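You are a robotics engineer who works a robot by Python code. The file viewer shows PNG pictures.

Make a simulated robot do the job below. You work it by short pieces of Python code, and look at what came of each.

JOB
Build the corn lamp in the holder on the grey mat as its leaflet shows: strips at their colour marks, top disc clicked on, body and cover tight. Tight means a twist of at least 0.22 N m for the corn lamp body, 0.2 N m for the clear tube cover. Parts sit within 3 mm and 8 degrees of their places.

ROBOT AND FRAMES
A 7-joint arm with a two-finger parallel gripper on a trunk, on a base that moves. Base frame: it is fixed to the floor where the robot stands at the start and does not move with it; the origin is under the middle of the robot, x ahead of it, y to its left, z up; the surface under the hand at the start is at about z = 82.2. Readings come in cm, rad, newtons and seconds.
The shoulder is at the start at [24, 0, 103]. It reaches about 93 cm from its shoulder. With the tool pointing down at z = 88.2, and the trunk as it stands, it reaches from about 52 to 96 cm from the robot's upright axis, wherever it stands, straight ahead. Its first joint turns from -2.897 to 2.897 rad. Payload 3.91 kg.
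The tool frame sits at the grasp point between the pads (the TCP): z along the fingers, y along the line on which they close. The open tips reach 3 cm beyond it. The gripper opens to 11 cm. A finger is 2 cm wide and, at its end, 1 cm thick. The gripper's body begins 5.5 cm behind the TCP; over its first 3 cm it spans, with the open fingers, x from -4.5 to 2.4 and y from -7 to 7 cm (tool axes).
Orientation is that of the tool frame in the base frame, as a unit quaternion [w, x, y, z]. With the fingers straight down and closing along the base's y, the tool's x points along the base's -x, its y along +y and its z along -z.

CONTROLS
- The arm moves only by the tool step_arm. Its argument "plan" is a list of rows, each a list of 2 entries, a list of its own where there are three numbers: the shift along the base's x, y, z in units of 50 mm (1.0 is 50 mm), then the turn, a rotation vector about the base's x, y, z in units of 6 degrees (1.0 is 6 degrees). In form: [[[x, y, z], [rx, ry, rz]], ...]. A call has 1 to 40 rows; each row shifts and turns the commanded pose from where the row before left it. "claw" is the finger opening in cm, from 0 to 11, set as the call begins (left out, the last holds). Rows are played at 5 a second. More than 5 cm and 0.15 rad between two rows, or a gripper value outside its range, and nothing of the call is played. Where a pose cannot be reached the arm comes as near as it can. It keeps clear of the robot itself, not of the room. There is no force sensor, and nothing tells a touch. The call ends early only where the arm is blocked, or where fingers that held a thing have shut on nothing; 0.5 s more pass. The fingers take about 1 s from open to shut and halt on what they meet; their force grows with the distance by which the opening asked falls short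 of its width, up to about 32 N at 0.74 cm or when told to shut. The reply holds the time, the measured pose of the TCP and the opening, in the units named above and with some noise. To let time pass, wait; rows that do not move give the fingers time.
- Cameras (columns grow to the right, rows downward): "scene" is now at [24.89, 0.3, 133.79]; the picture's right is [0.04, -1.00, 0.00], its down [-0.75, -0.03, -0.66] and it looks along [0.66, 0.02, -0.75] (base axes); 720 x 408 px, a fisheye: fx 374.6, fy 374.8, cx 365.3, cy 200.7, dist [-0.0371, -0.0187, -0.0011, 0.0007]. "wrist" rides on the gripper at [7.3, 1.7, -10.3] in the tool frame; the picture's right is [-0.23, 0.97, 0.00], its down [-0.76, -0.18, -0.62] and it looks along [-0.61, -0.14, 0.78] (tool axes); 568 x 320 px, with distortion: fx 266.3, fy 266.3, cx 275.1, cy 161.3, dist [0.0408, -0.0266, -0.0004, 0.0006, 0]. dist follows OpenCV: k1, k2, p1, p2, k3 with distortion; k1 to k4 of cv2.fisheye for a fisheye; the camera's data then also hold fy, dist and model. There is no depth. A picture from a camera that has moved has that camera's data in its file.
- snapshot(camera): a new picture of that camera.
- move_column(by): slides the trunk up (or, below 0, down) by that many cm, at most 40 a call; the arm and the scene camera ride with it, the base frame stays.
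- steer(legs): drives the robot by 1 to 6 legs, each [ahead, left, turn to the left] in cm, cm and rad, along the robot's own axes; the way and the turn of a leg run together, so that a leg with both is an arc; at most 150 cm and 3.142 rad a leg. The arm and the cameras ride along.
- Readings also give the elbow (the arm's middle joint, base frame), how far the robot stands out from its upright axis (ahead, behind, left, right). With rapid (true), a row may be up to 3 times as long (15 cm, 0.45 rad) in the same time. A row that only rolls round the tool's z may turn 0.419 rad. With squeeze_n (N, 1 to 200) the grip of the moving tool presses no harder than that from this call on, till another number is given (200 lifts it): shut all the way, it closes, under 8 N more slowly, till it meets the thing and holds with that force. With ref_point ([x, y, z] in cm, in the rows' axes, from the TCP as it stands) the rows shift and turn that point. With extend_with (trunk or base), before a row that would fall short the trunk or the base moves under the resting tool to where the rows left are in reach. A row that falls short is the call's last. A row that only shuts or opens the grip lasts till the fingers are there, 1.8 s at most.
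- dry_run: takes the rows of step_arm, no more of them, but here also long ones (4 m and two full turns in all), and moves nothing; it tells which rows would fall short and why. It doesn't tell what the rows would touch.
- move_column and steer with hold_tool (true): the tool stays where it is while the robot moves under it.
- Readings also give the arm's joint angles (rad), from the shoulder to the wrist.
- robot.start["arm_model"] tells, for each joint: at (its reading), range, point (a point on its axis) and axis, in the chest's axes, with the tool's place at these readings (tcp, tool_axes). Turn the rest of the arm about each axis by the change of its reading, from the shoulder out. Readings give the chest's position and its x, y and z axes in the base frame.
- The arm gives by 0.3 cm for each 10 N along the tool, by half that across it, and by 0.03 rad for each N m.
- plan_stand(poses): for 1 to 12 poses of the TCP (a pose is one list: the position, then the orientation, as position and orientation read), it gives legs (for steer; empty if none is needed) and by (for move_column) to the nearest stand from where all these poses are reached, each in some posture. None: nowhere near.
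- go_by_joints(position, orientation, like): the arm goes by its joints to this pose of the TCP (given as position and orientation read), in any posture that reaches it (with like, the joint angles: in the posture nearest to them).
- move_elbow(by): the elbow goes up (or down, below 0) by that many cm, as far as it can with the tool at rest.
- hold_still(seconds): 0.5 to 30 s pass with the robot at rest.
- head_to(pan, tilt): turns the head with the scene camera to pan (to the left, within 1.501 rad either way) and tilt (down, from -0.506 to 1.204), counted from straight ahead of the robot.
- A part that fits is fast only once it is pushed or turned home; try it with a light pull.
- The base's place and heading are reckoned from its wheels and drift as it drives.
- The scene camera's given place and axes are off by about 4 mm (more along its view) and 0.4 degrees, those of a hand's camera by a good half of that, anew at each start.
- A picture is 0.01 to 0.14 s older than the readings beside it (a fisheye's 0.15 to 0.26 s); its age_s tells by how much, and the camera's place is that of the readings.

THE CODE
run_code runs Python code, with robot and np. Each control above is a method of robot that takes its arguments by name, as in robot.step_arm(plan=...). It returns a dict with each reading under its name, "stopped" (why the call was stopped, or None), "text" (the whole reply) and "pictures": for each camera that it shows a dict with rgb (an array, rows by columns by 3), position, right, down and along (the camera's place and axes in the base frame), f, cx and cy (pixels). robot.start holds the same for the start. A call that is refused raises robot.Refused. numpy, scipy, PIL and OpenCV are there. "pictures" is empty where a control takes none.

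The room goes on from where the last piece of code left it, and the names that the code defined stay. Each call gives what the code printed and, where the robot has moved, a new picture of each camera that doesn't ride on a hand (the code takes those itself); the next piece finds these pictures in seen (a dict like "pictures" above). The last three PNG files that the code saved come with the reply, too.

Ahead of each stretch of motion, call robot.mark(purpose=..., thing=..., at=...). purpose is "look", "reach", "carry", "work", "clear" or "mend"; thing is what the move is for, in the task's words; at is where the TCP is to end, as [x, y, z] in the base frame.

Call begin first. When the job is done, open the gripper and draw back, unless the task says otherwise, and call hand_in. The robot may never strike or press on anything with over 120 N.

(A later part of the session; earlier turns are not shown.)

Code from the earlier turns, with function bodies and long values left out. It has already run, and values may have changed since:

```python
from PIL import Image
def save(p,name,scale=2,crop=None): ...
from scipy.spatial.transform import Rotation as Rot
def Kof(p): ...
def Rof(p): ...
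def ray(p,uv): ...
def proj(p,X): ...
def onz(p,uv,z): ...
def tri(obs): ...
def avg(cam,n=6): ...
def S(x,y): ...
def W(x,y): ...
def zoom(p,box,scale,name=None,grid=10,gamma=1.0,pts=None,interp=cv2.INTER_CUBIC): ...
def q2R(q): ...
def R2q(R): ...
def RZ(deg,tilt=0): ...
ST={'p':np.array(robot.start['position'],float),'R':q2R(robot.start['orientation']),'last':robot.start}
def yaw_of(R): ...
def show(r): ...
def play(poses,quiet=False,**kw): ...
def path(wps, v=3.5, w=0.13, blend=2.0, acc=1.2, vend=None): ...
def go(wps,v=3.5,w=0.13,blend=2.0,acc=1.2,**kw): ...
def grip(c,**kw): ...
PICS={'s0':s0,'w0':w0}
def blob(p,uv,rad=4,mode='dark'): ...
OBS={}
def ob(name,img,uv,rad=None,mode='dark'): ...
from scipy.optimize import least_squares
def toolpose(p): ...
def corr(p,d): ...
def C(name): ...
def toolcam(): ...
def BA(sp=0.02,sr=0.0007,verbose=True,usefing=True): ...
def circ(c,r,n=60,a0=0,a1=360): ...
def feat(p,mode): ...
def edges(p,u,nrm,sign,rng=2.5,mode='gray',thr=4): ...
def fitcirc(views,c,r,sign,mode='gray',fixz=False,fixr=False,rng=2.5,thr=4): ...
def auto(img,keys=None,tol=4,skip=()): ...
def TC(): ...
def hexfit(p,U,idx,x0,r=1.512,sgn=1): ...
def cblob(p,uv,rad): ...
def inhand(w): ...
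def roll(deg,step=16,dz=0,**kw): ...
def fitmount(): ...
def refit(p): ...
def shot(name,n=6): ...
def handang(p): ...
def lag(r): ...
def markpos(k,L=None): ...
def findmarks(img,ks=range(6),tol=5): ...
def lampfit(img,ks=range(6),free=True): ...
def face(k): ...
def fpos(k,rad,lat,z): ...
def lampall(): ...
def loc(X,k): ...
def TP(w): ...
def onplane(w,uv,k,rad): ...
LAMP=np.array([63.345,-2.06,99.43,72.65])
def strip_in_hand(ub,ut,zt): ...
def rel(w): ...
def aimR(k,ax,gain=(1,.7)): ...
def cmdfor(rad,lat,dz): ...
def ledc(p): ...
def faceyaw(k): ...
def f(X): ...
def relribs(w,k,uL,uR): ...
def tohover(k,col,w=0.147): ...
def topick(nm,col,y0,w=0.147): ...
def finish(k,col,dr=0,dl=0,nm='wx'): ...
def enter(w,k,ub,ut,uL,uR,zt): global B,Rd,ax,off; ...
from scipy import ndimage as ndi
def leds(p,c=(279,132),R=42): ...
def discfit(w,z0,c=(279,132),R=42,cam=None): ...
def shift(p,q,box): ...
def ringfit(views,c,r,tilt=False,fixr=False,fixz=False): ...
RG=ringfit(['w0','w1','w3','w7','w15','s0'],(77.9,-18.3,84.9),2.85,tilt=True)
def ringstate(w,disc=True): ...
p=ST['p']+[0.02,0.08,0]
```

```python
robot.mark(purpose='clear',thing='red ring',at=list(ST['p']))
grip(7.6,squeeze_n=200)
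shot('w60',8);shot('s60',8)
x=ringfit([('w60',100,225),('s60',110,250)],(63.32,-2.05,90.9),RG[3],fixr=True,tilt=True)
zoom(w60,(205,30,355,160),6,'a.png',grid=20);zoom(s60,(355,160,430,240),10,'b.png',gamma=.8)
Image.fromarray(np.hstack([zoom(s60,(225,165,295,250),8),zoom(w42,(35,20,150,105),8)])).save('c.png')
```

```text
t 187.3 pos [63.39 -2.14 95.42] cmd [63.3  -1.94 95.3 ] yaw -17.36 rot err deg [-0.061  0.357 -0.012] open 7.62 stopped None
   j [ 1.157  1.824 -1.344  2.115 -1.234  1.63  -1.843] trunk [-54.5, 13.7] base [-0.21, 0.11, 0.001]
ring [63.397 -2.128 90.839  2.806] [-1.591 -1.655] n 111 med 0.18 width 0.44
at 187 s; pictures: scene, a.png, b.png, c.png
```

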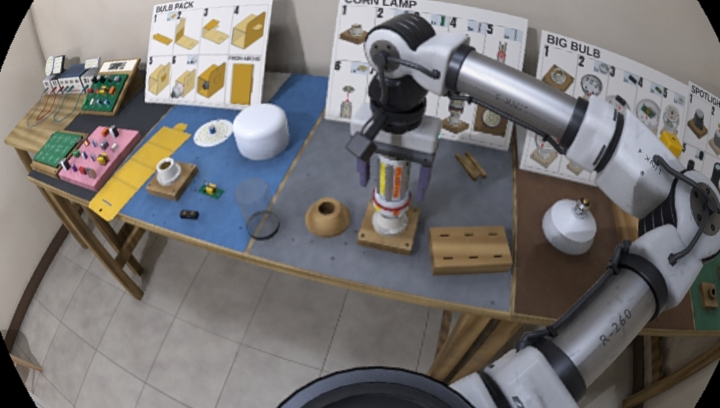

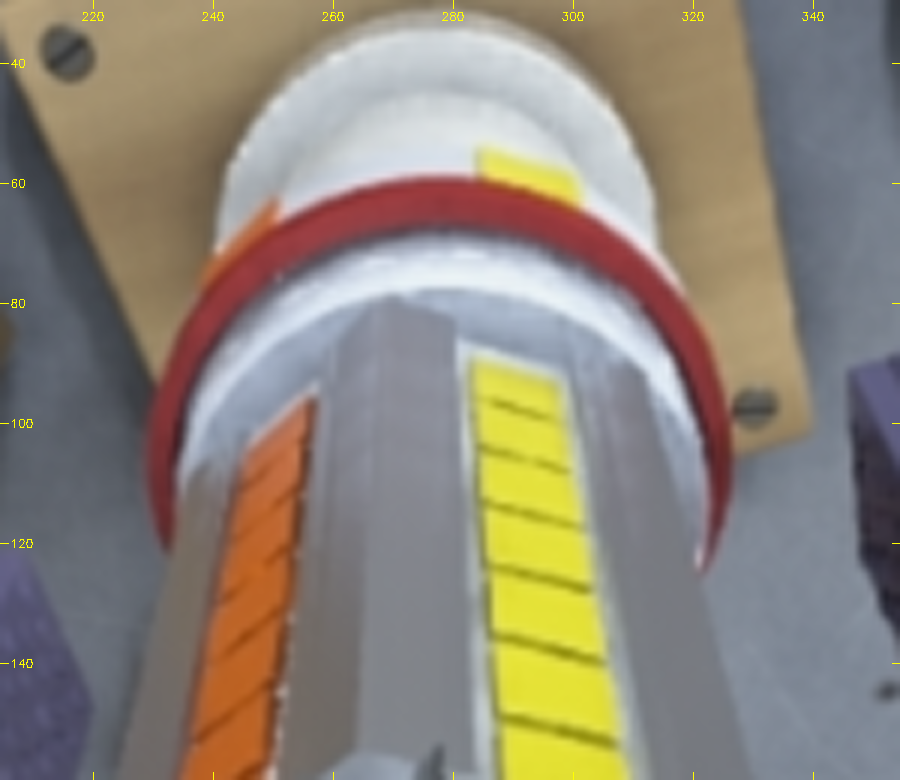

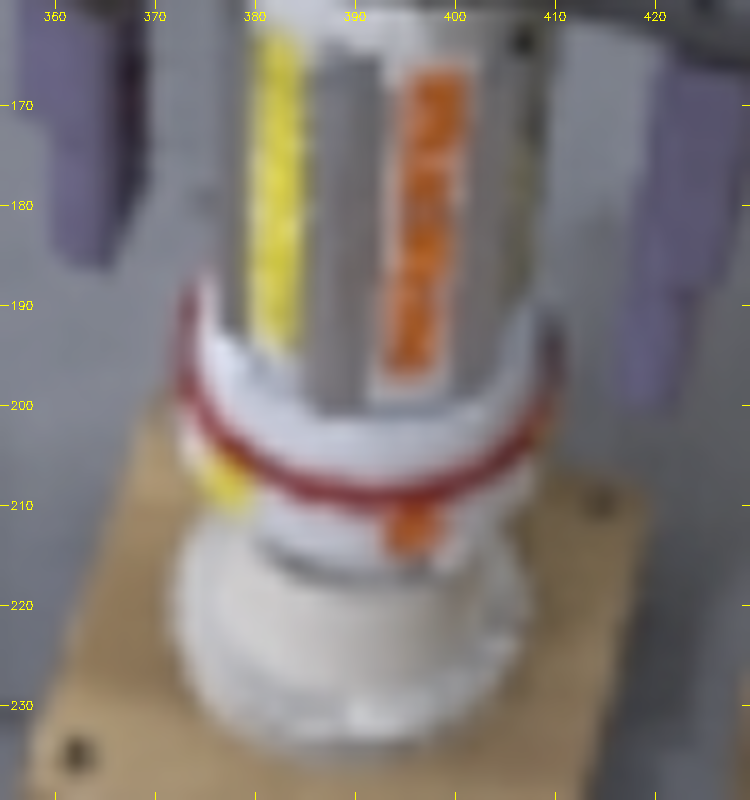

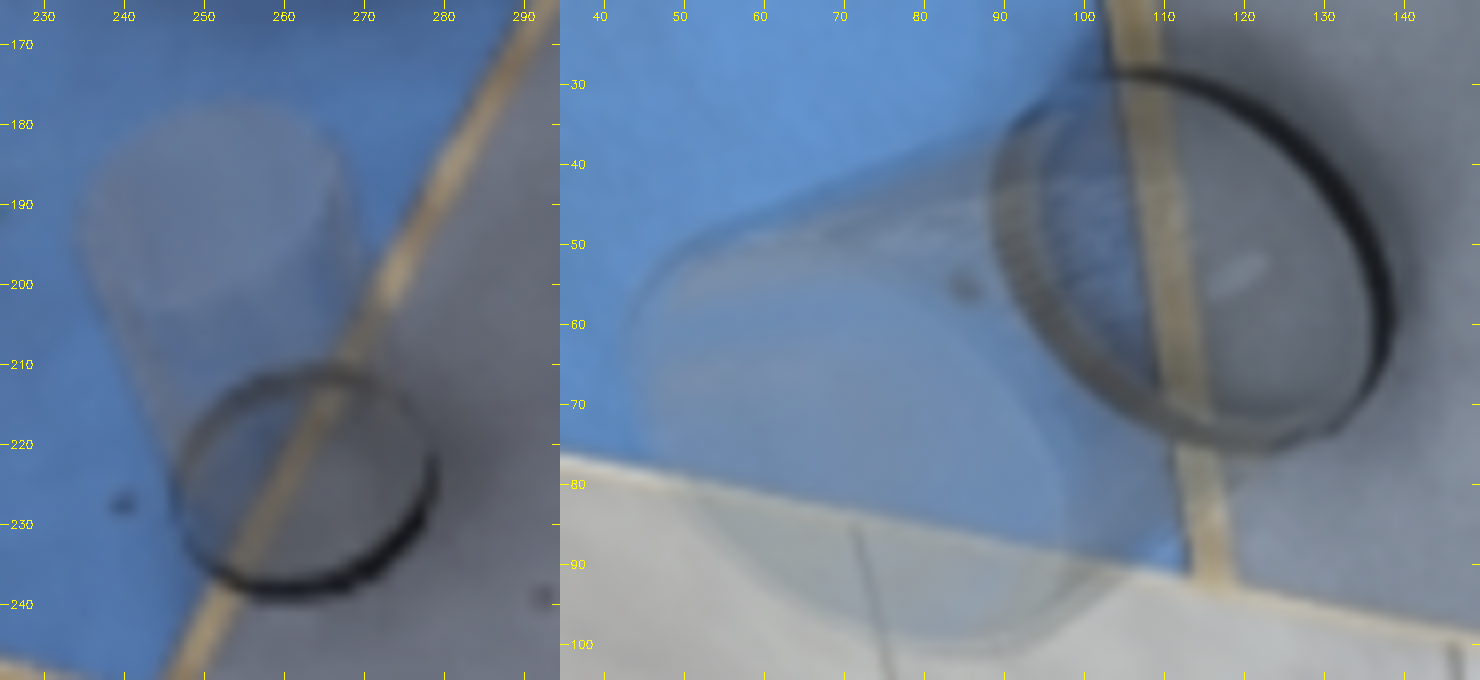

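```python
auto('w42');auto('s60');
for k in OBS:
    for i in ['s18','s21','s24','w13','w49','w51','s51']: OBS[k].pop(i,None)
BA(sp=0.04,sr=0.0012,verbose=False)
def facing(w,c,half=60):
    d=C(w)['position']-c;a=np.degrees(np.arctan2(d[1],d[0]));return (w,a-half,a+half)
c=np.array([63.3,20.2,82.1])
tb=fitcirc([facing(w,c) for w in ['w0','w3','w42','s60']],c,2.85,1,rng=4)
top,e=tri([(C('s60'),(251,190)),(C('w42'),(72,76.5))]);print(top,e)
for h in [92,92.5,93]: print(h,proj(C('s60'),[tb[0],tb[1],h]),proj(C('w42'),[tb[0],tb[1],h]))
P=np.vstack([circ(tb[:3],tb[3]),circ([tb[0],tb[1],92.5],tb[3])])
Image.fromarray(np.hstack([zoom(s60,(225,165,295,250),8,pts=proj(C('s60'),P)),zoom(w42,(35,20,150,105),8,pts=proj(C('w42'),P))])).save('c.png')
print(robot.dry_run(plan=[[[0,0,2],[0,0,0]],[[0,4.44,0],[0,0,8]],[[0,0,-2.7],[0,0,0]],[[0,0,4],[0,0,0]],[[0,-4.44,0],[0,0,2]]])['text'])
```

```text
w42 [('scFL', [0.1, 0.3]), ('scBR', [-0.3, 0.3]), ('d1', [0.0, 0.3]), ('d4', [0.1, 0.3]), ('d5', [0.1, 0.3]), ('d8', [0.1, 0.3]), ('d9', [0.2, 0.2]), ('d10', [0.1, 0.2]), ('d12', [-0.2, 0.3])]
s60 [('scFR', [-0.2, 0.1]), ('scFL', [-0.1, 0.1]), ('scBR', [-0.2, -0.2]), ('d4', [0.0, -0.1]), ('d7', [-0.1, -0.3]), ('d8', [0.1, 0.1]), ('d9', [-0.0, -0.2]), ('d10', [0.1, 0.0]), ('d12', [-0.0, -0.0])]
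w [-0.228 -0.17  -0.148] [0.052 0.176 0.214] sd [0.02  0.045 0.059] [0.054 0.062 0.071]
s [-0.171  0.067  0.191] [-0.216 -0.05   0.26 ] fing [0.987 2.998]
{'s0': 0.73, 's22': 0.5, 's30': 0.34, 's60': 0.49, 'w0': 0.72, 'w1': 0.42, 'w10': 0.33, 'w11': 0.45, 'w12': 0.37, 'w14': 0.38, 'w15': 0.55, 'w16': 0.73, 'w17': 0.37, 'w18': 0.39, 'w19': 0.26, 'w2': 0.23, 'w21': 0.4, 'w22': 0.52, 'w24': 0.22, 'w3': 0.48, 'w30': 0.34, 'w4': 0.23, 'w42': 0.25, 'w5': 0.54, 'w6': 0.41, 'w7': 0.38, 'w8': 0.35, 'w9': 0.79, 'fing': 0.69, 'prior': 0.58, 'flatsc': 0.83, 'flatbm': 0.41}
circle [63.067 20.086 82.086  2.95 ] n 242 med 0.1
[63.036 20.053 91.643] [array([-0.3, -0.2]), array([0.8, 0. ])]
92 [250.004 188.095] [70.244 77.368]
92.5 [249.295 185.92 ] [67.267 79.028]
93 [248.58  183.719] [64.204 80.737]
every row is in reach
at 187 s; pictures: scene, c.png
```

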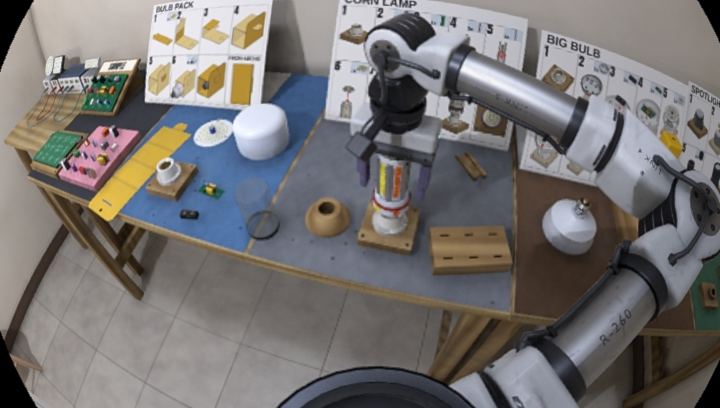

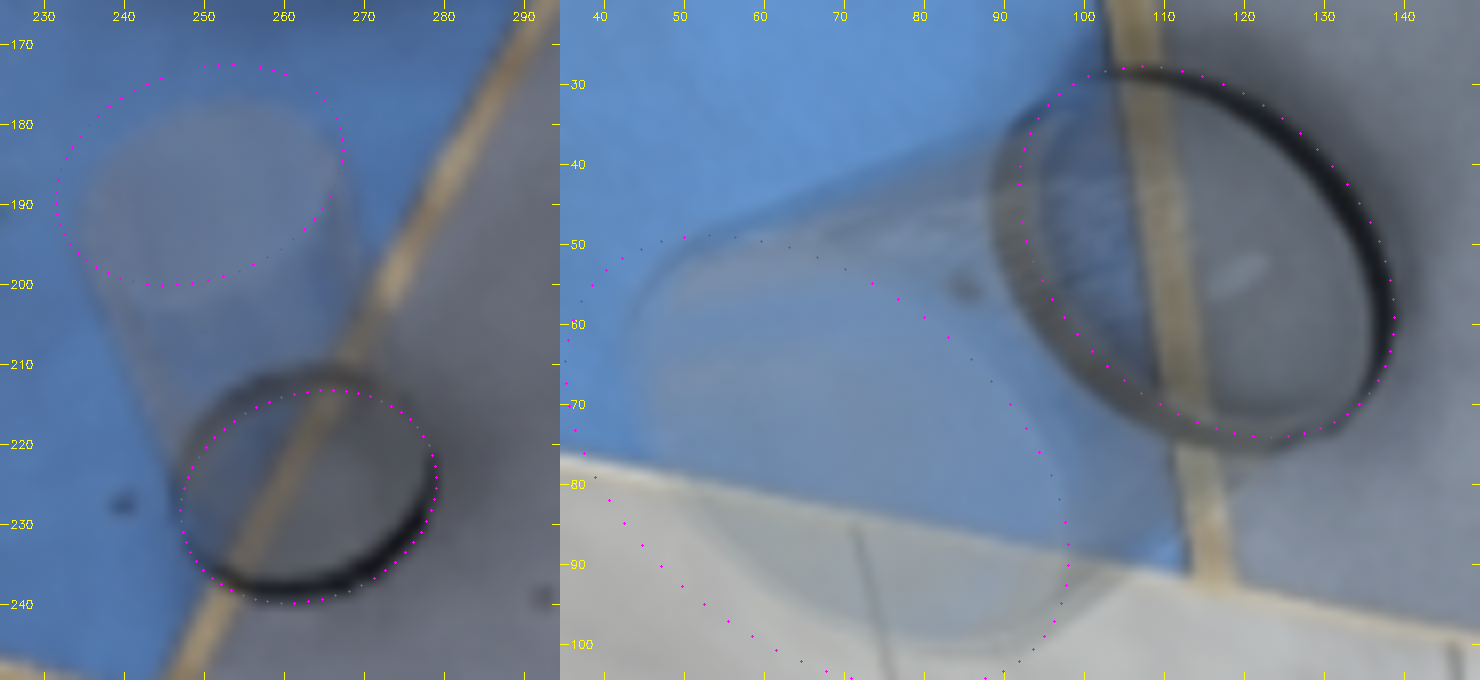

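```python
p=ST['p'].copy()
robot.mark(purpose='reach',thing='clear tube cover',at=[63.06,20.08,90.0])
r=go([((p[0],p[1]-.05,103),RZ(-12)),((p[0],p[1]+.5,106.3),RZ(-6)),((63.06,20.08,103.5),RZ(36)),((63.06,20.08,95.5),RZ(43)),((63.06,20.08,90.0),None,1.6)],blend=1.8,claw=8.0)
shot('w61',10);shot('s61',6)
P,R=TP('w61');d=fitcirc([facing('w61',tb[:3],80)],tb[:3],2.95,1,fixz=True,fixr=True,rng=4);print(P,R.inv().apply(d[:3]-P))
zoom(w61,(180,20,380,230),4.5,'a.png',grid=20,pts=proj(C('w61'),np.vstack([circ(d[:3],d[3]),circ([d[0],d[1],91.75],2.9)])))
```

```text
t 191.4 pos [62.99 19.97 89.85] cmd [63.06 20.08 90.  ] yaw 42.92 rot err deg [-0.042  0.107 -0.078] open 8.04 stopped None
   j [ 0.548  1.754 -1.491  2.014 -1.37   1.566 -2.419] trunk [-54.5, 13.7] base [-0.21, 0.11, 0.001]
circle [63.095 20.108 82.086  2.95 ] n 51 med 0.08
[62.994 20.007 89.867] [-0.157  0.003  7.781]
at 191 s; pictures: scene, a.png
```

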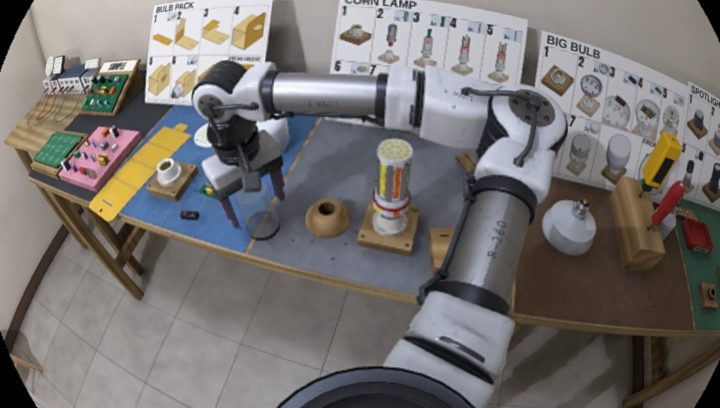

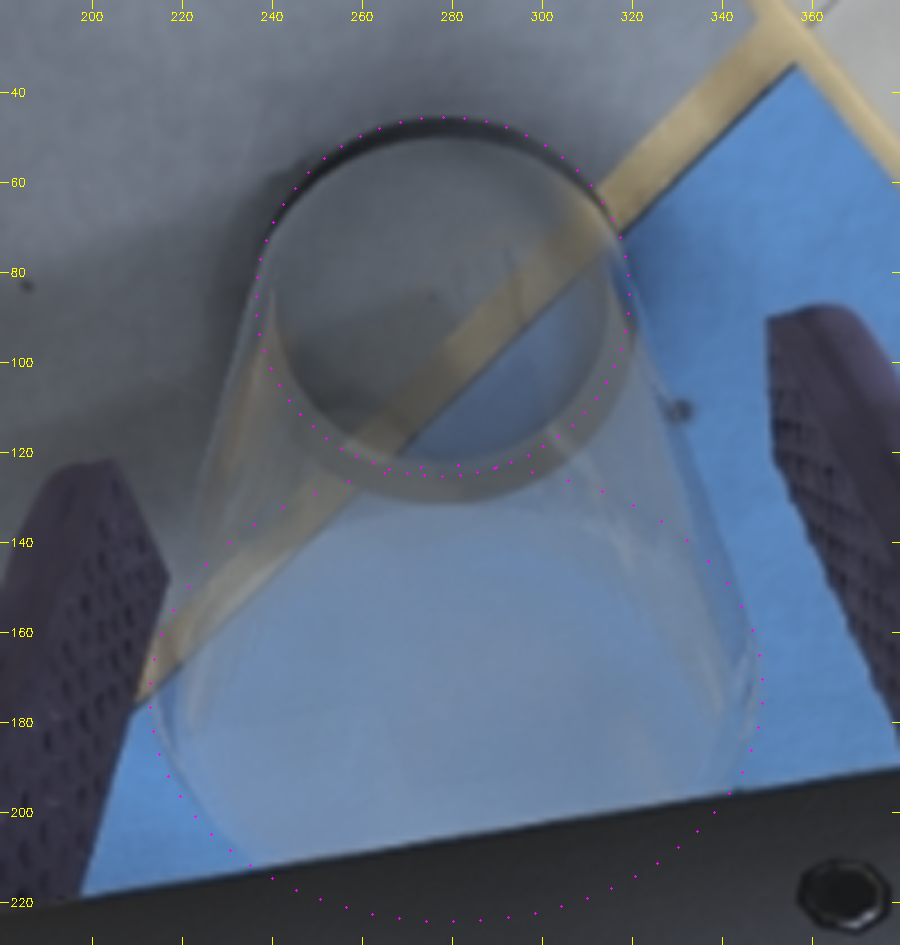

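```python
play([(ST['p']+[0.1,0.1,0],ST['R'])],claw=0,squeeze_n=12)
if ST['last']['opening']>5.85: grip(0,squeeze_n=12)
assert 5.4<ST['last']['opening']<6.0
shot('w62',6);p=ST['p'].copy();ZB=ST['last']['position'][2]-82.09;print(ZB)
robot.mark(purpose='carry',thing='clear tube cover',at=[63.34,-2.06,99.2])
r=go([(p+[0,0,3],None,2.0),((p[0],p[1]-2,105),None),((63.3,8,110.5),None),((63.34,-2.06,110.4),None),((63.34,-2.06,108.75),None,1.0)],blend=2.5)
shot('w63',10);shot('s63',10)
zoom(w63,(210,20,350,150),7,'a.png',grid=20);zoom(s63,(355,60,440,200),7,'b.png',gamma=.8)
```

```text
t 192.3 pos [63.09 20.12 89.95] cmd [63.16 20.18 90.  ] yaw 42.92 rot err deg [-0.042  0.107 -0.078] open 7.12 stopped None
   j [ 0.546  1.754 -1.489  2.009 -1.368  1.567 -2.421] trunk [-54.5, 13.7] base [-0.21, 0.11, 0.001]
t 193.1 pos [63.09 20.13 89.95] cmd [63.16 20.18 90.  ] yaw 42.92 rot err deg [-0.042  0.107 -0.078] open 5.95 stopped None
   j [ 0.545  1.754 -1.489  2.009 -1.368  1.567 -2.421] trunk [-54.5, 13.7] base [-0.21, 0.11, 0.001]
7.859999999999999
t 197.6 pos [ 63.37  -1.96 108.68] cmd [ 63.34  -2.06 108.75] yaw 42.92 rot err deg [-0.065 -0.149 -0.078] open 5.88 stopped None
   j [ 1.073  1.868 -1.052  1.909 -1.091  1.929 -2.889] trunk [-54.5, 13.7] base [-0.21, 0.11, 0.001]
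at 198 s; pictures: scene, a.png, b.png
```

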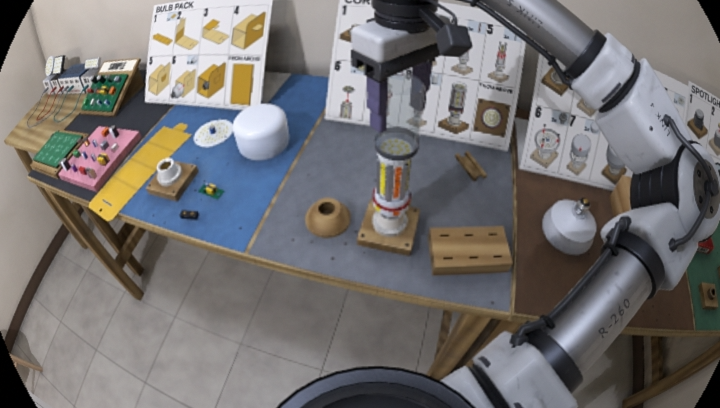

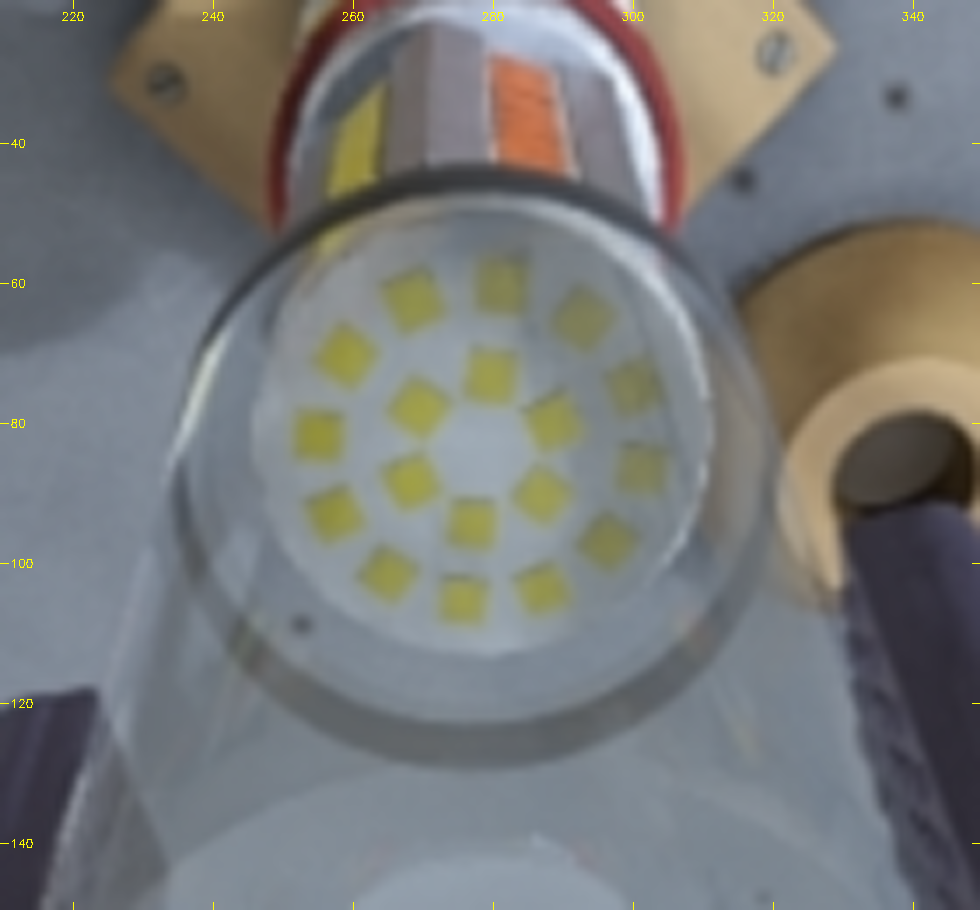

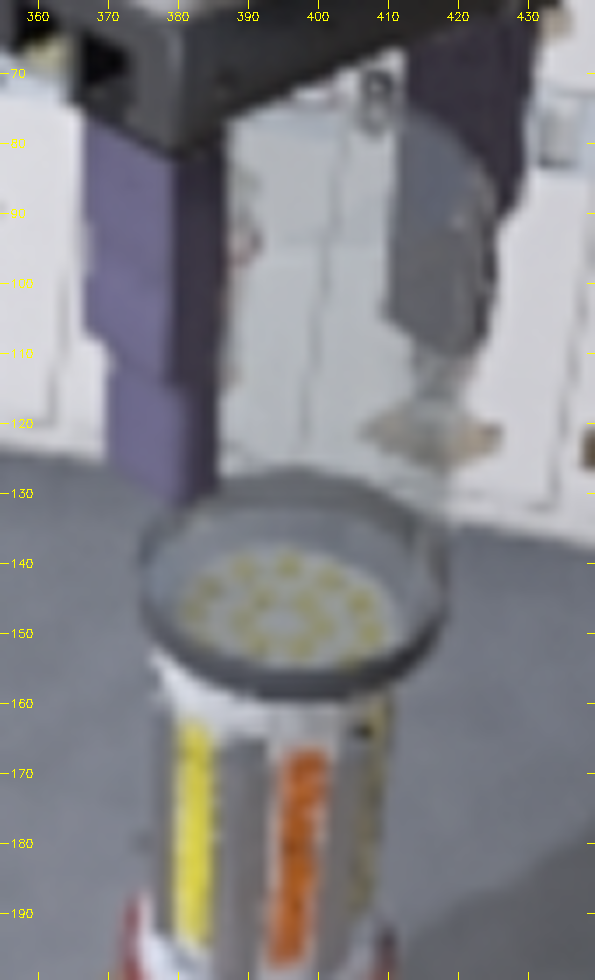

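```python
def fitcirc2(views,c,r,fixz=True,fixr=False,rng=3):
    x=np.r_[c,r].astype(float);x00=x.copy()
    for it in range(3):
        E=[]
        for nm,a0,a1,sg in views:
            p=C(nm);u=proj(p,circ(x[:3],x[3],60,a0,a1));t=np.gradient(u,axis=0);n=np.c_[t[:,1],-t[:,0]];n/=np.linalg.norm(n,axis=1)[:,None]
            n*=np.sign(((u-proj(p,x[:3]))*n).sum(1))[:,None];e=edges(p,u,n,sg,rng if it==0 else 1.8,'gray',3)
            if e: k=[a for a,b in e];E.append((p,a0,a1,k,np.array([b for a,b in e]),n[k]))
        s=least_squares(lambda x:np.r_[np.concatenate([((proj(p,circ(x[:3],x[3],60,a0,a1))[k]-e)*n).sum(1) for p,a0,a1,k,e,n in E]),(x[2]-x00[2])*(1e3 if fixz else 1e-2),(x[3]-x00[3])*(1e3 if fixr else 1e-2)],x,loss='cauchy',f_scale=.3);x=s.x
    print('band',x,'n',len(s.fun),'med',np.median(abs(s.fun)).round(2));return x
def band(w):
    P,R=TP(w);y=yaw_of(R);x=fitcirc2([(w,167+y-50,167+y+50,1),(w,y-13-55,y-13+55,-1)],P+R.apply([0,0,ZB]),3.0);print('   in hand',R.inv().apply(x[:3]-P));return x[:3]
def leds(p,c=(279,132),R=42):
    a=p['rgb'].astype(float);f=((a[...,0]+a[...,1])/2-a[...,2])/(a[...,1]+10);yy,xx=np.mgrid[:f.shape[0],:f.shape[1]]
    m=(f>.14)&(np.hypot(xx-c[0],(yy-c[1])*1.08)<R);lab,n=ndi.label(m);U=[]
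    for i in range(1,n+1):
        mm=lab==i
        if 20<mm.sum()<200:
            pk=np.percentile(f[mm],80);w=np.clip((f-.2*pk)/(.5*pk),0,1)*ndi.binary_dilation(mm);U.append([(w*xx).sum()/w.sum(),(w*yy).sum()/w.sum()])
    return np.array(U)
def discat(w):
    c=proj(C(w),[63.34,-2.07,100.4]);rr=np.linalg.norm(proj(C(w),circ([63.34,-2.07,100.4],2.2,12))-c,axis=1).max();return discfit(w,100.4,c=c,R=rr)
band('w62');b=band('w63');D=discat('w63');print(b-D,np.degrees((TP('w63')[1]*ST['R'].inv()).as_rotvec()))
bs=fitcirc2([('s63',130,230,1),('s63',-50,50,-1)],b,3.0);print(onz(C('s63'),(395,148.2),100.4))
```

```text
band [63.085 20.131 82.107  2.944] n 77 med 0.07
   in hand [0.003 0.003 7.86 ]
band [ 63.389  -1.983 100.835   2.936] n 121 med 0.12
   in hand [-0.001 -0.004  7.86 ]
w63 18 disc [ 63.36   -1.911 100.33 ] [0.188 0.352 0.097] 0.12
[ 0.029 -0.072  0.505] [-0.098 -0.064 -0.04 ]
band [ 63.358  -2.235 100.835   2.937] n 113 med 0.14
[ 63.265  -2.093 100.4  ]
at 198 s; pictures: none, as the robot has not moved
```

```python
p=ST['p']+[-0.05,0.09,0]
r=go([(p-[0,0,.25],None,.3),(p-[0,0,2.6],None,.5)],acc=.3,blend=.1)
shot('w64',8);shot('s64',6)
b=band('w64');D=discat('w64');print(b-D)
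zoom(w64,(210,20,350,150),6,'a.png',grid=20)
```

```text
t 199.7 pos [ 63.19  -2.06 106.19] cmd [ 63.29  -1.97 106.15] yaw 42.92 rot err deg [-0.107 -0.042 -0.078] open 5.88 stopped None
   j [ 1.082  1.829 -1.086  1.962 -1.127  1.897 -2.875] trunk [-54.5, 13.7] base [-0.21, 0.11, 0.001]
band [63.37  -1.889 98.332  3.119] n 76 med 0.33
   in hand [-0.189 -0.036  7.86 ]
w64 18 disc [ 63.239  -2.025 100.448] [-0.276  0.57   0.025] 0.12
[ 0.13   0.136 -2.116]
at 200 s; pictures: scene, a.png
```

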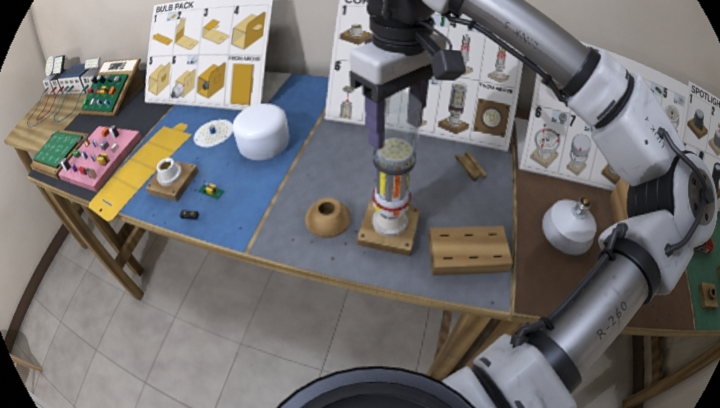

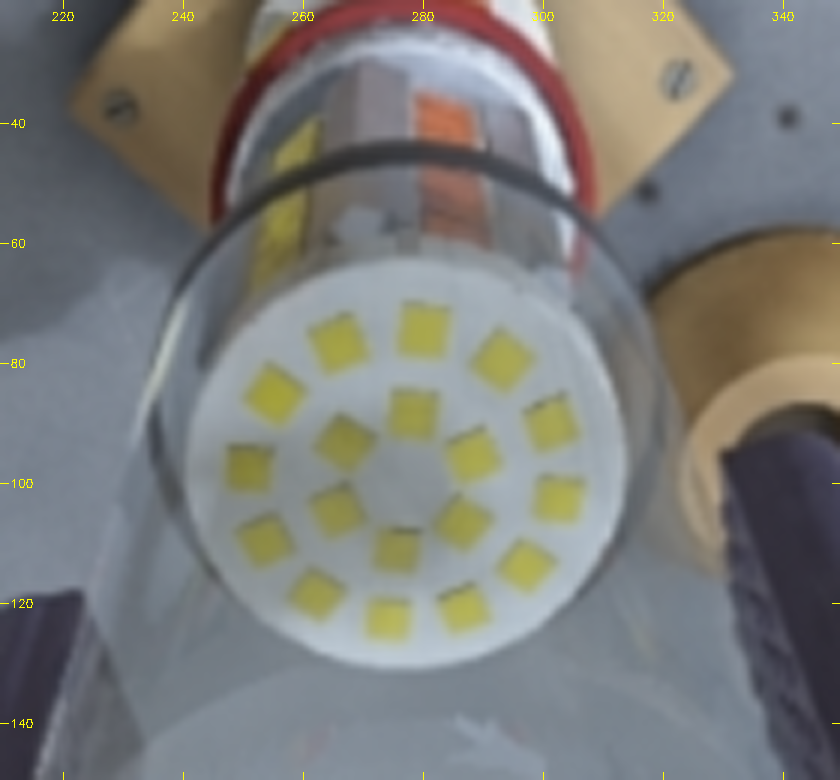

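```python
p=ST['p']+[0.02,0.0,0]
r=go([(np.r_[p[:2],100.6],None,1.1),(np.r_[p[:2],99.1],None,.35)],acc=.35,blend=.1)
shot('w65',8);shot('s65',8)
D=discat('w65');P,R=TP('w65');print('disc in hand',R.inv().apply(D-P))
zoom(w65,(210,20,350,200),5,'a.png',grid=20);zoom(s65,(355,120,430,240),8,'b.png',gamma=.8)
```

```text
t 202.5 pos [63.27 -1.97 99.73] cmd [63.31 -1.97 99.1 ] yaw 43.07 rot err deg [ 0.042 -0.107  0.071] open 5.91 stopped None
   j [ 1.107  1.74  -1.196  2.066 -1.236  1.813 -2.861] trunk [-54.5, 13.7] base [-0.21, 0.11, 0.001]
w65 17 disc [ 63.321  -1.956 100.367] [ 0.386 -0.366  0.024] 0.47
disc in hand [-0.048 -0.015 -0.615]
at 203 s; pictures: scene, a.png, b.png
```

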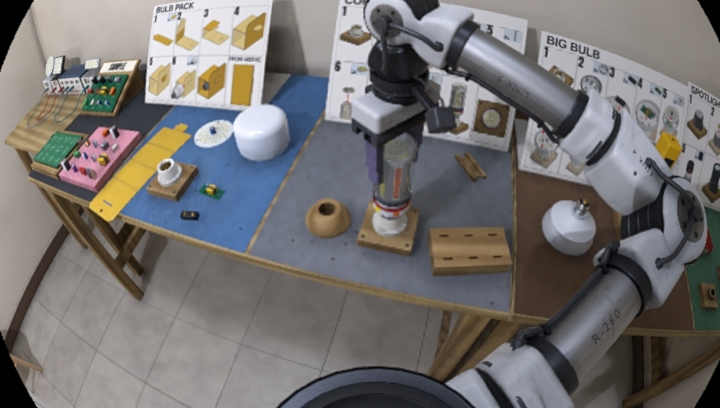

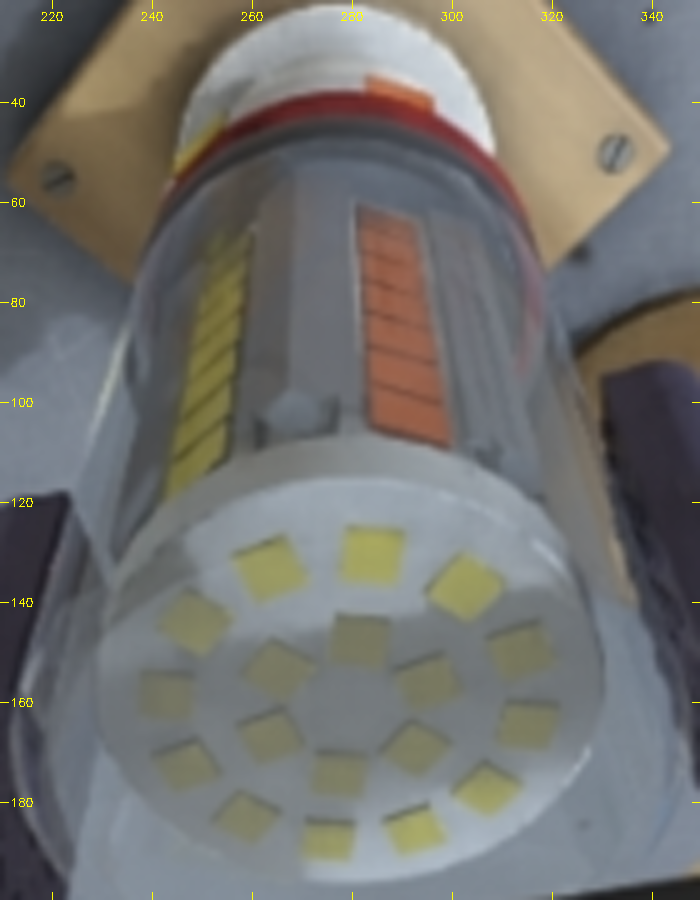

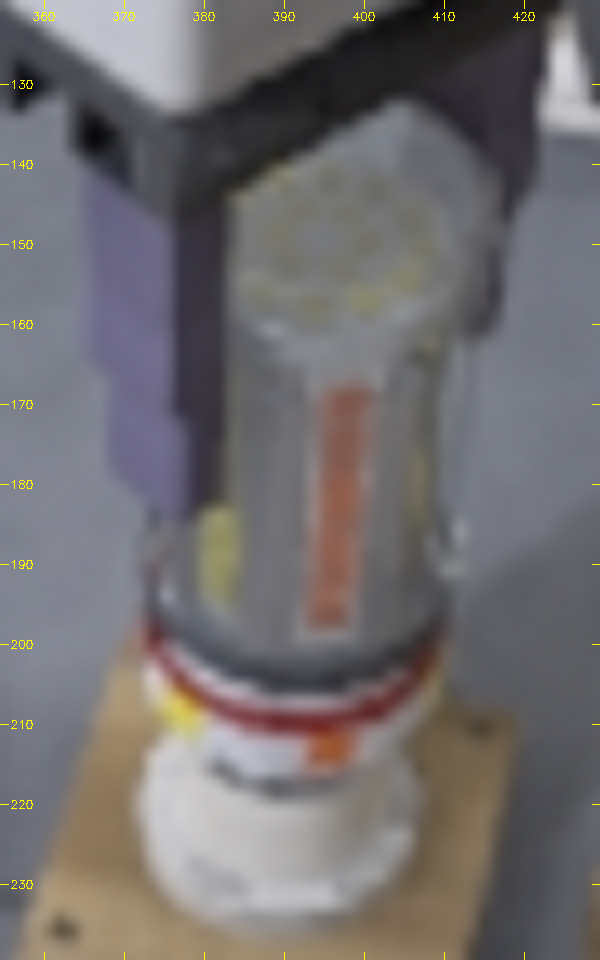

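```python
def roll2(deg,step=16,dz0=0,**kw):
    n=max(1,int(np.ceil(abs(deg)/step)));w=np.r_[.4,np.ones(n-1),.6] if n>2 else np.ones(n)
    f=np.cumsum(w)/w.sum();p=ST['p']+[0,0,dz0];R=ST['R']
    return play([(p,Rot.from_euler('z',deg*a,degrees=True)*R) for a in f],**kw)
def cover(nm):
    shot(nm,6);D=discat(nm);P,R=TP(nm);print('   disc in hand',R.inv().apply(D-P),'lag',round(lag(ST['last']),2),round(np.degrees((toolpose(PICS[nm]['raw'])[1]*ST['R'].inv()).as_rotvec())[2],2))
robot.mark(purpose='work',thing='clear tube cover',at=[63.31,-2.0,99.0])
r=roll2(-200,step=16,dz0=0.15)
cover('w66');shot('s66',8)
zoom(w66,(210,20,350,200),5,'a.png',grid=20);zoom(s66,(355,120,430,240),8,'b.png',gamma=.8)
```

```text
t 205.8 pos [63.28 -2.06 99.58] cmd [63.31 -1.97 99.25] yaw -156.46 rot err deg [-0.089 -0.135  0.541] open 5.87 stopped None
   j [ 1.171  1.911 -1.29   2.072 -1.14   1.641  0.557] trunk [-54.5, 13.7] base [-0.21, 0.11, 0.001]
w66 18 disc [ 63.288  -2.05  100.455] [ 0.075 -0.088 -0.037] 0.18
   disc in hand [-0.003 -0.002 -0.873] lag 0.54 0.34
at 206 s; pictures: scene, a.png, b.png
```

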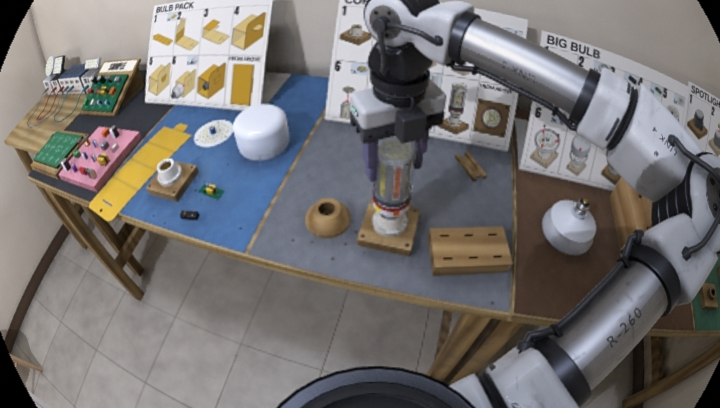

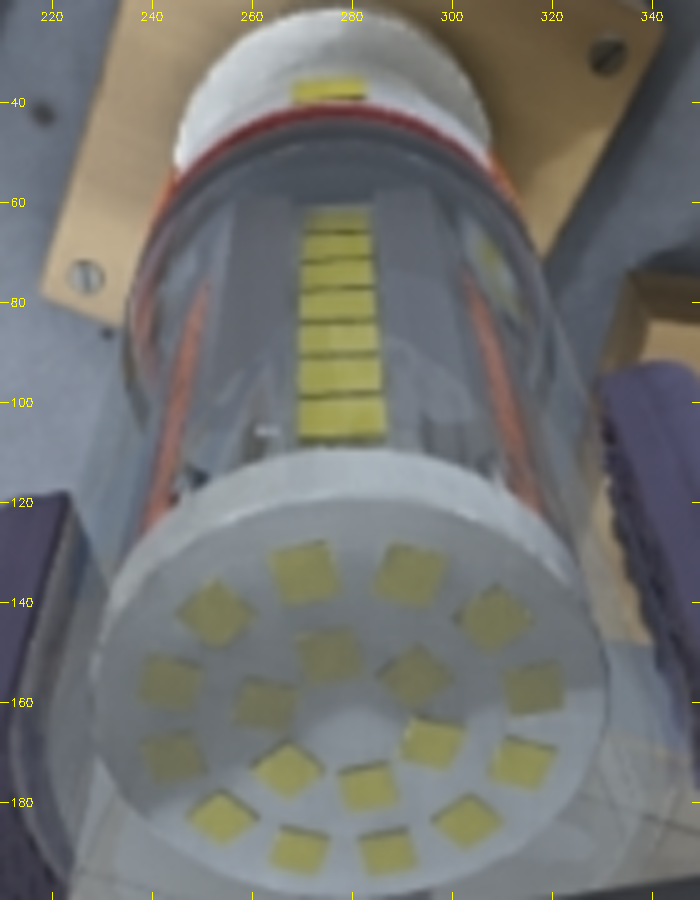

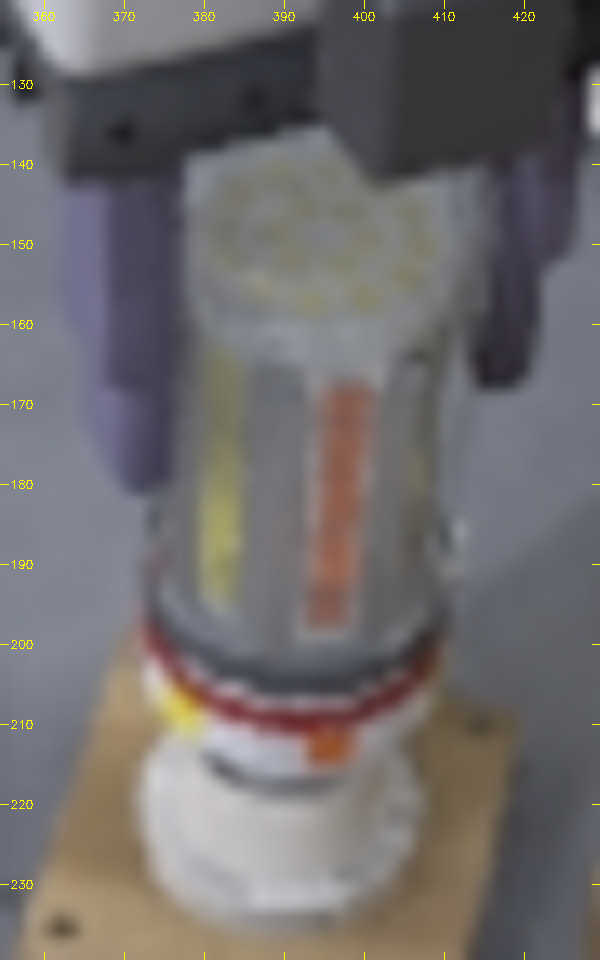

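```python
r=roll2(-135,step=16)
cover('w67');shot('s67',8)
zoom(w67,(210,20,350,200),5,'a.png',grid=20);Image.fromarray(np.hstack([zoom(s,(365,185,420,225),8,gamma=.8) for s in [s65,s66,s67]])).save('b.png')
```

```text
t 208.2 pos [63.21 -2.08 99.38] cmd [63.31 -1.97 99.25] yaw 68.40 rot err deg [-0.095 -0.064  0.397] open 5.87 stopped None
   j [ 1.189  1.974 -1.321  2.068 -1.1    1.583  2.883] trunk [-54.5, 13.7] base [-0.21, 0.11, 0.001]
w67 17 disc [ 63.238  -2.037 100.354] [-0.411  0.061 -0.229] 0.41
   disc in hand [-0.023 -0.004 -0.983] lag 0.4 0.36
at 208 s; pictures: scene, a.png, b.png
```

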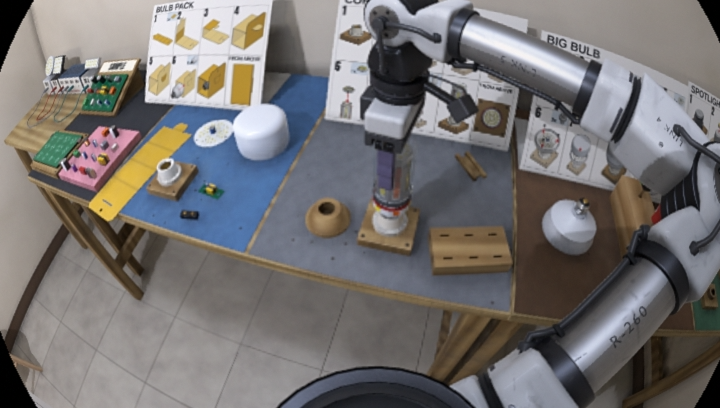

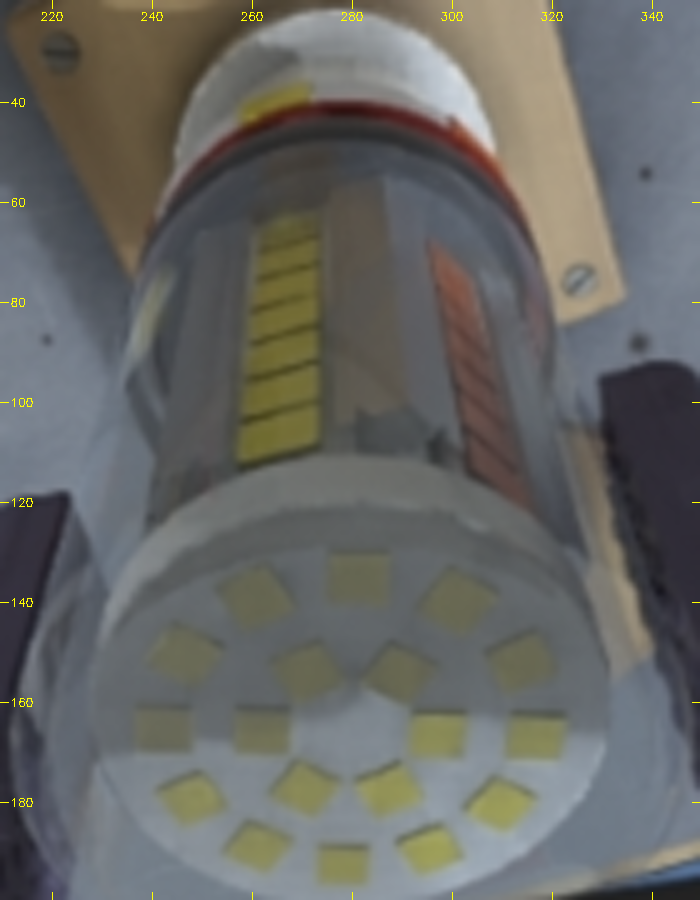

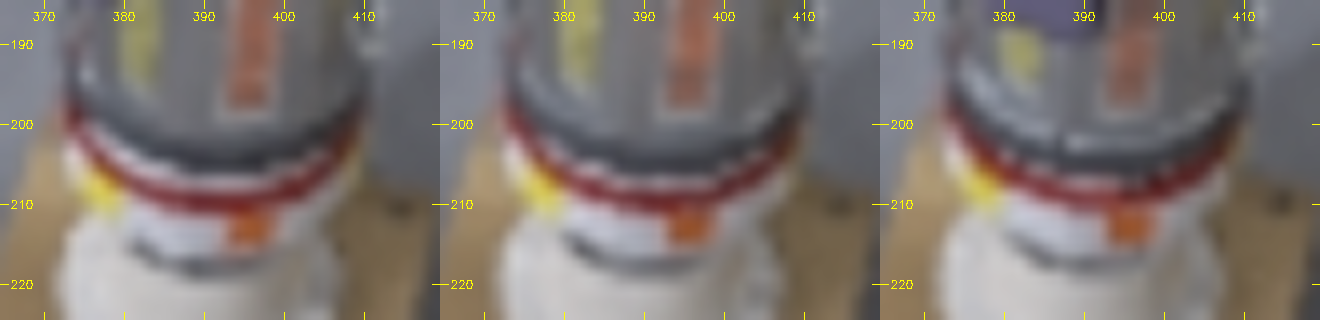

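```python
robot.mark(purpose='work',thing='clear tube cover',at=[63.31,-2.0,98.95])
grip(7.4)
roll2(335,step=22,quiet=True)
grip(0,squeeze_n=12)
cover('w68')
r=roll2(-200,step=16,dz0=-0.22)
cover('w69');shot('s69',8)
zoom(w69,(210,20,350,200),5,'a.png',grid=20);Image.fromarray(np.hstack([zoom(s,(365,185,420,225),8,gamma=.8) for s in [s66,s67,s69]])).save('b.png')
```

```text
t 209.0 pos [63.3  -2.12 99.21] cmd [63.31 -1.97 99.25] yaw 68.08 rot err deg [ 0.    -0.     0.079] open 7.37 stopped None
   j [ 1.189  1.974 -1.325  2.072 -1.103  1.58   2.889] trunk [-54.5, 13.7] base [-0.21, 0.11, 0.001]
t 214.8 pos [63.36 -1.98 99.38] cmd [63.31 -1.97 99.25] yaw 43.07 rot err deg [ 0.149 -0.065  0.071] open 5.93 stopped None
   j [ 1.107  1.731 -1.196  2.07  -1.241  1.813 -2.857] trunk [-54.5, 13.7] base [-0.21, 0.11, 0.001]
w68 17 disc [ 63.395  -1.943 100.343] [ 0.16  -0.447 -0.103] 0.63
   disc in hand [-0.071 -0.012 -0.985] lag 0.07 -0.0
t 218.0 pos [63.24 -2.12 99.15] cmd [63.31 -1.97 99.03] yaw -156.82 rot err deg [-0.158  0.202  0.181] open 5.93 stopped None
   j [ 1.168  1.911 -1.295  2.072 -1.141  1.639  0.56 ] trunk [-54.5, 13.7] base [-0.21, 0.11, 0.001]
w69 18 disc [ 63.295  -2.052 100.383] [-0.087  0.11   0.027] 0.35
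   disc in hand [-0.008 -0.    -1.225] lag 0.18 0.24
at 218 s; pictures: scene, a.png, b.png
```

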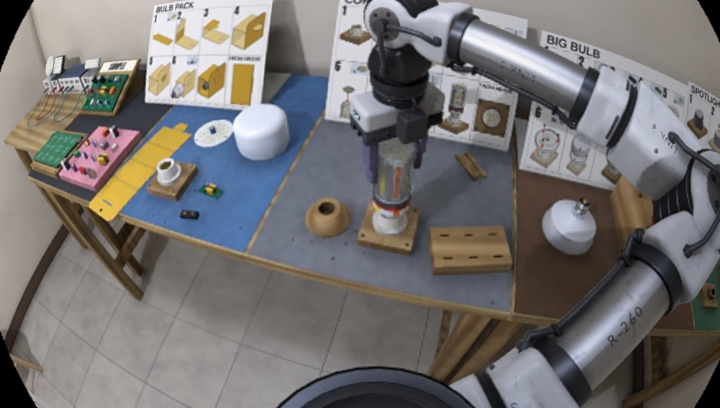

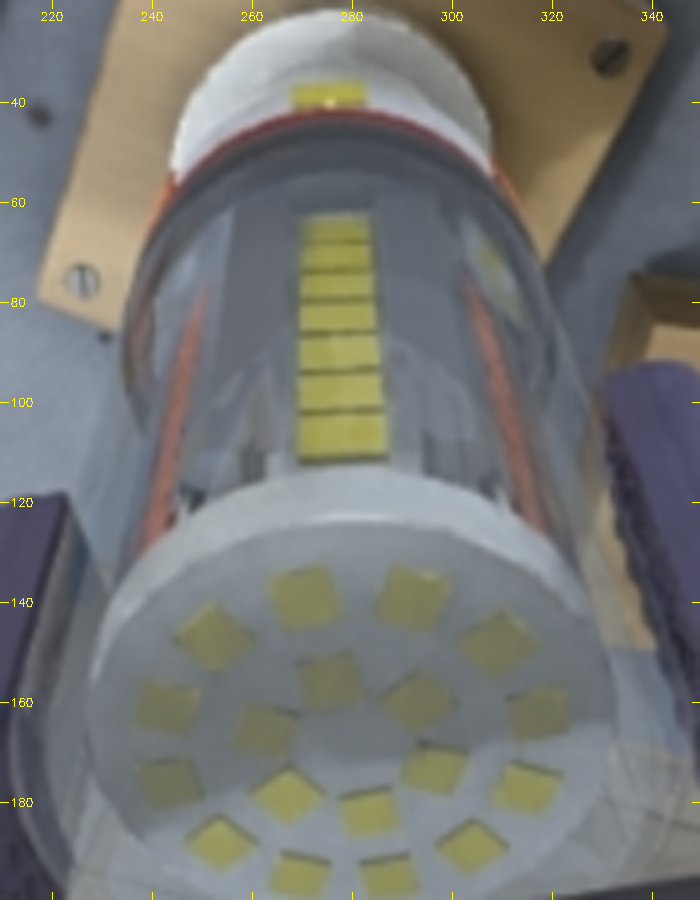

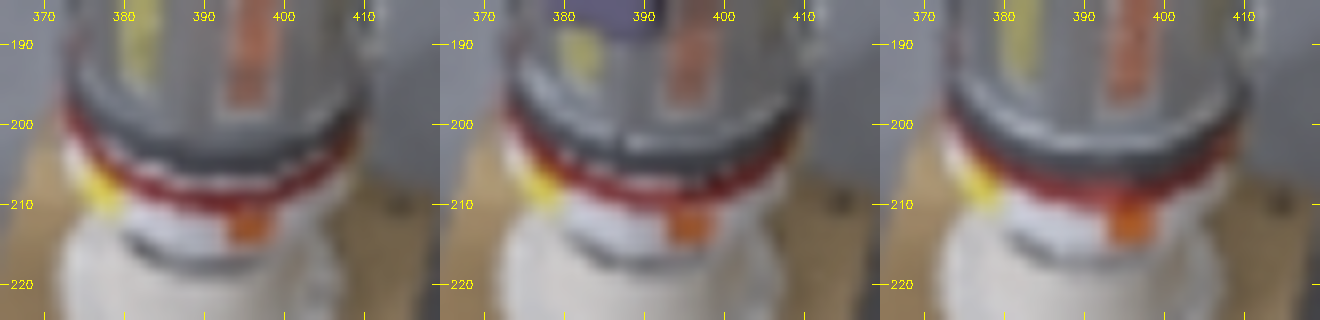

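```python
r=roll2(-60,step=14,dz0=-0.05)
if lag(r)<0.65: r=roll2(-75,step=14,dz0=-0.05)
cover('w70');shot('s70',8)
zoom(w70,(210,20,350,200),5,'a.png',grid=20);Image.fromarray(np.hstack([zoom(s,(365,185,420,225),8,gamma=.8) for s in [s67,s69,s70]])).save('b.png')
```

```text
t 219.5 pos [63.25 -2.09 99.1 ] cmd [63.31 -1.97 98.98] yaw 143.28 rot err deg [-0.072  0.145  0.275] open 5.93 stopped None
   j [ 1.18   1.95  -1.318  2.072 -1.117  1.599  1.587] trunk [-54.5, 13.7] base [-0.21, 0.11, 0.001]
t 221.2 pos [63.28 -2.12 99.  ] cmd [63.31 -1.97 98.93] yaw 68.14 rot err deg [0.095 0.064 0.143] open 5.93 stopped None
   j [ 1.189  1.977 -1.332  2.073 -1.101  1.571  2.887] trunk [-54.5, 13.7] base [-0.21, 0.11, 0.001]
w70 18 disc [ 63.318  -2.078 100.383] [-0.662 -0.219 -0.188] 0.68
   disc in hand [-0.003 -0.002 -1.346] lag 0.14 0.05
at 221 s; pictures: scene, a.png, b.png
```

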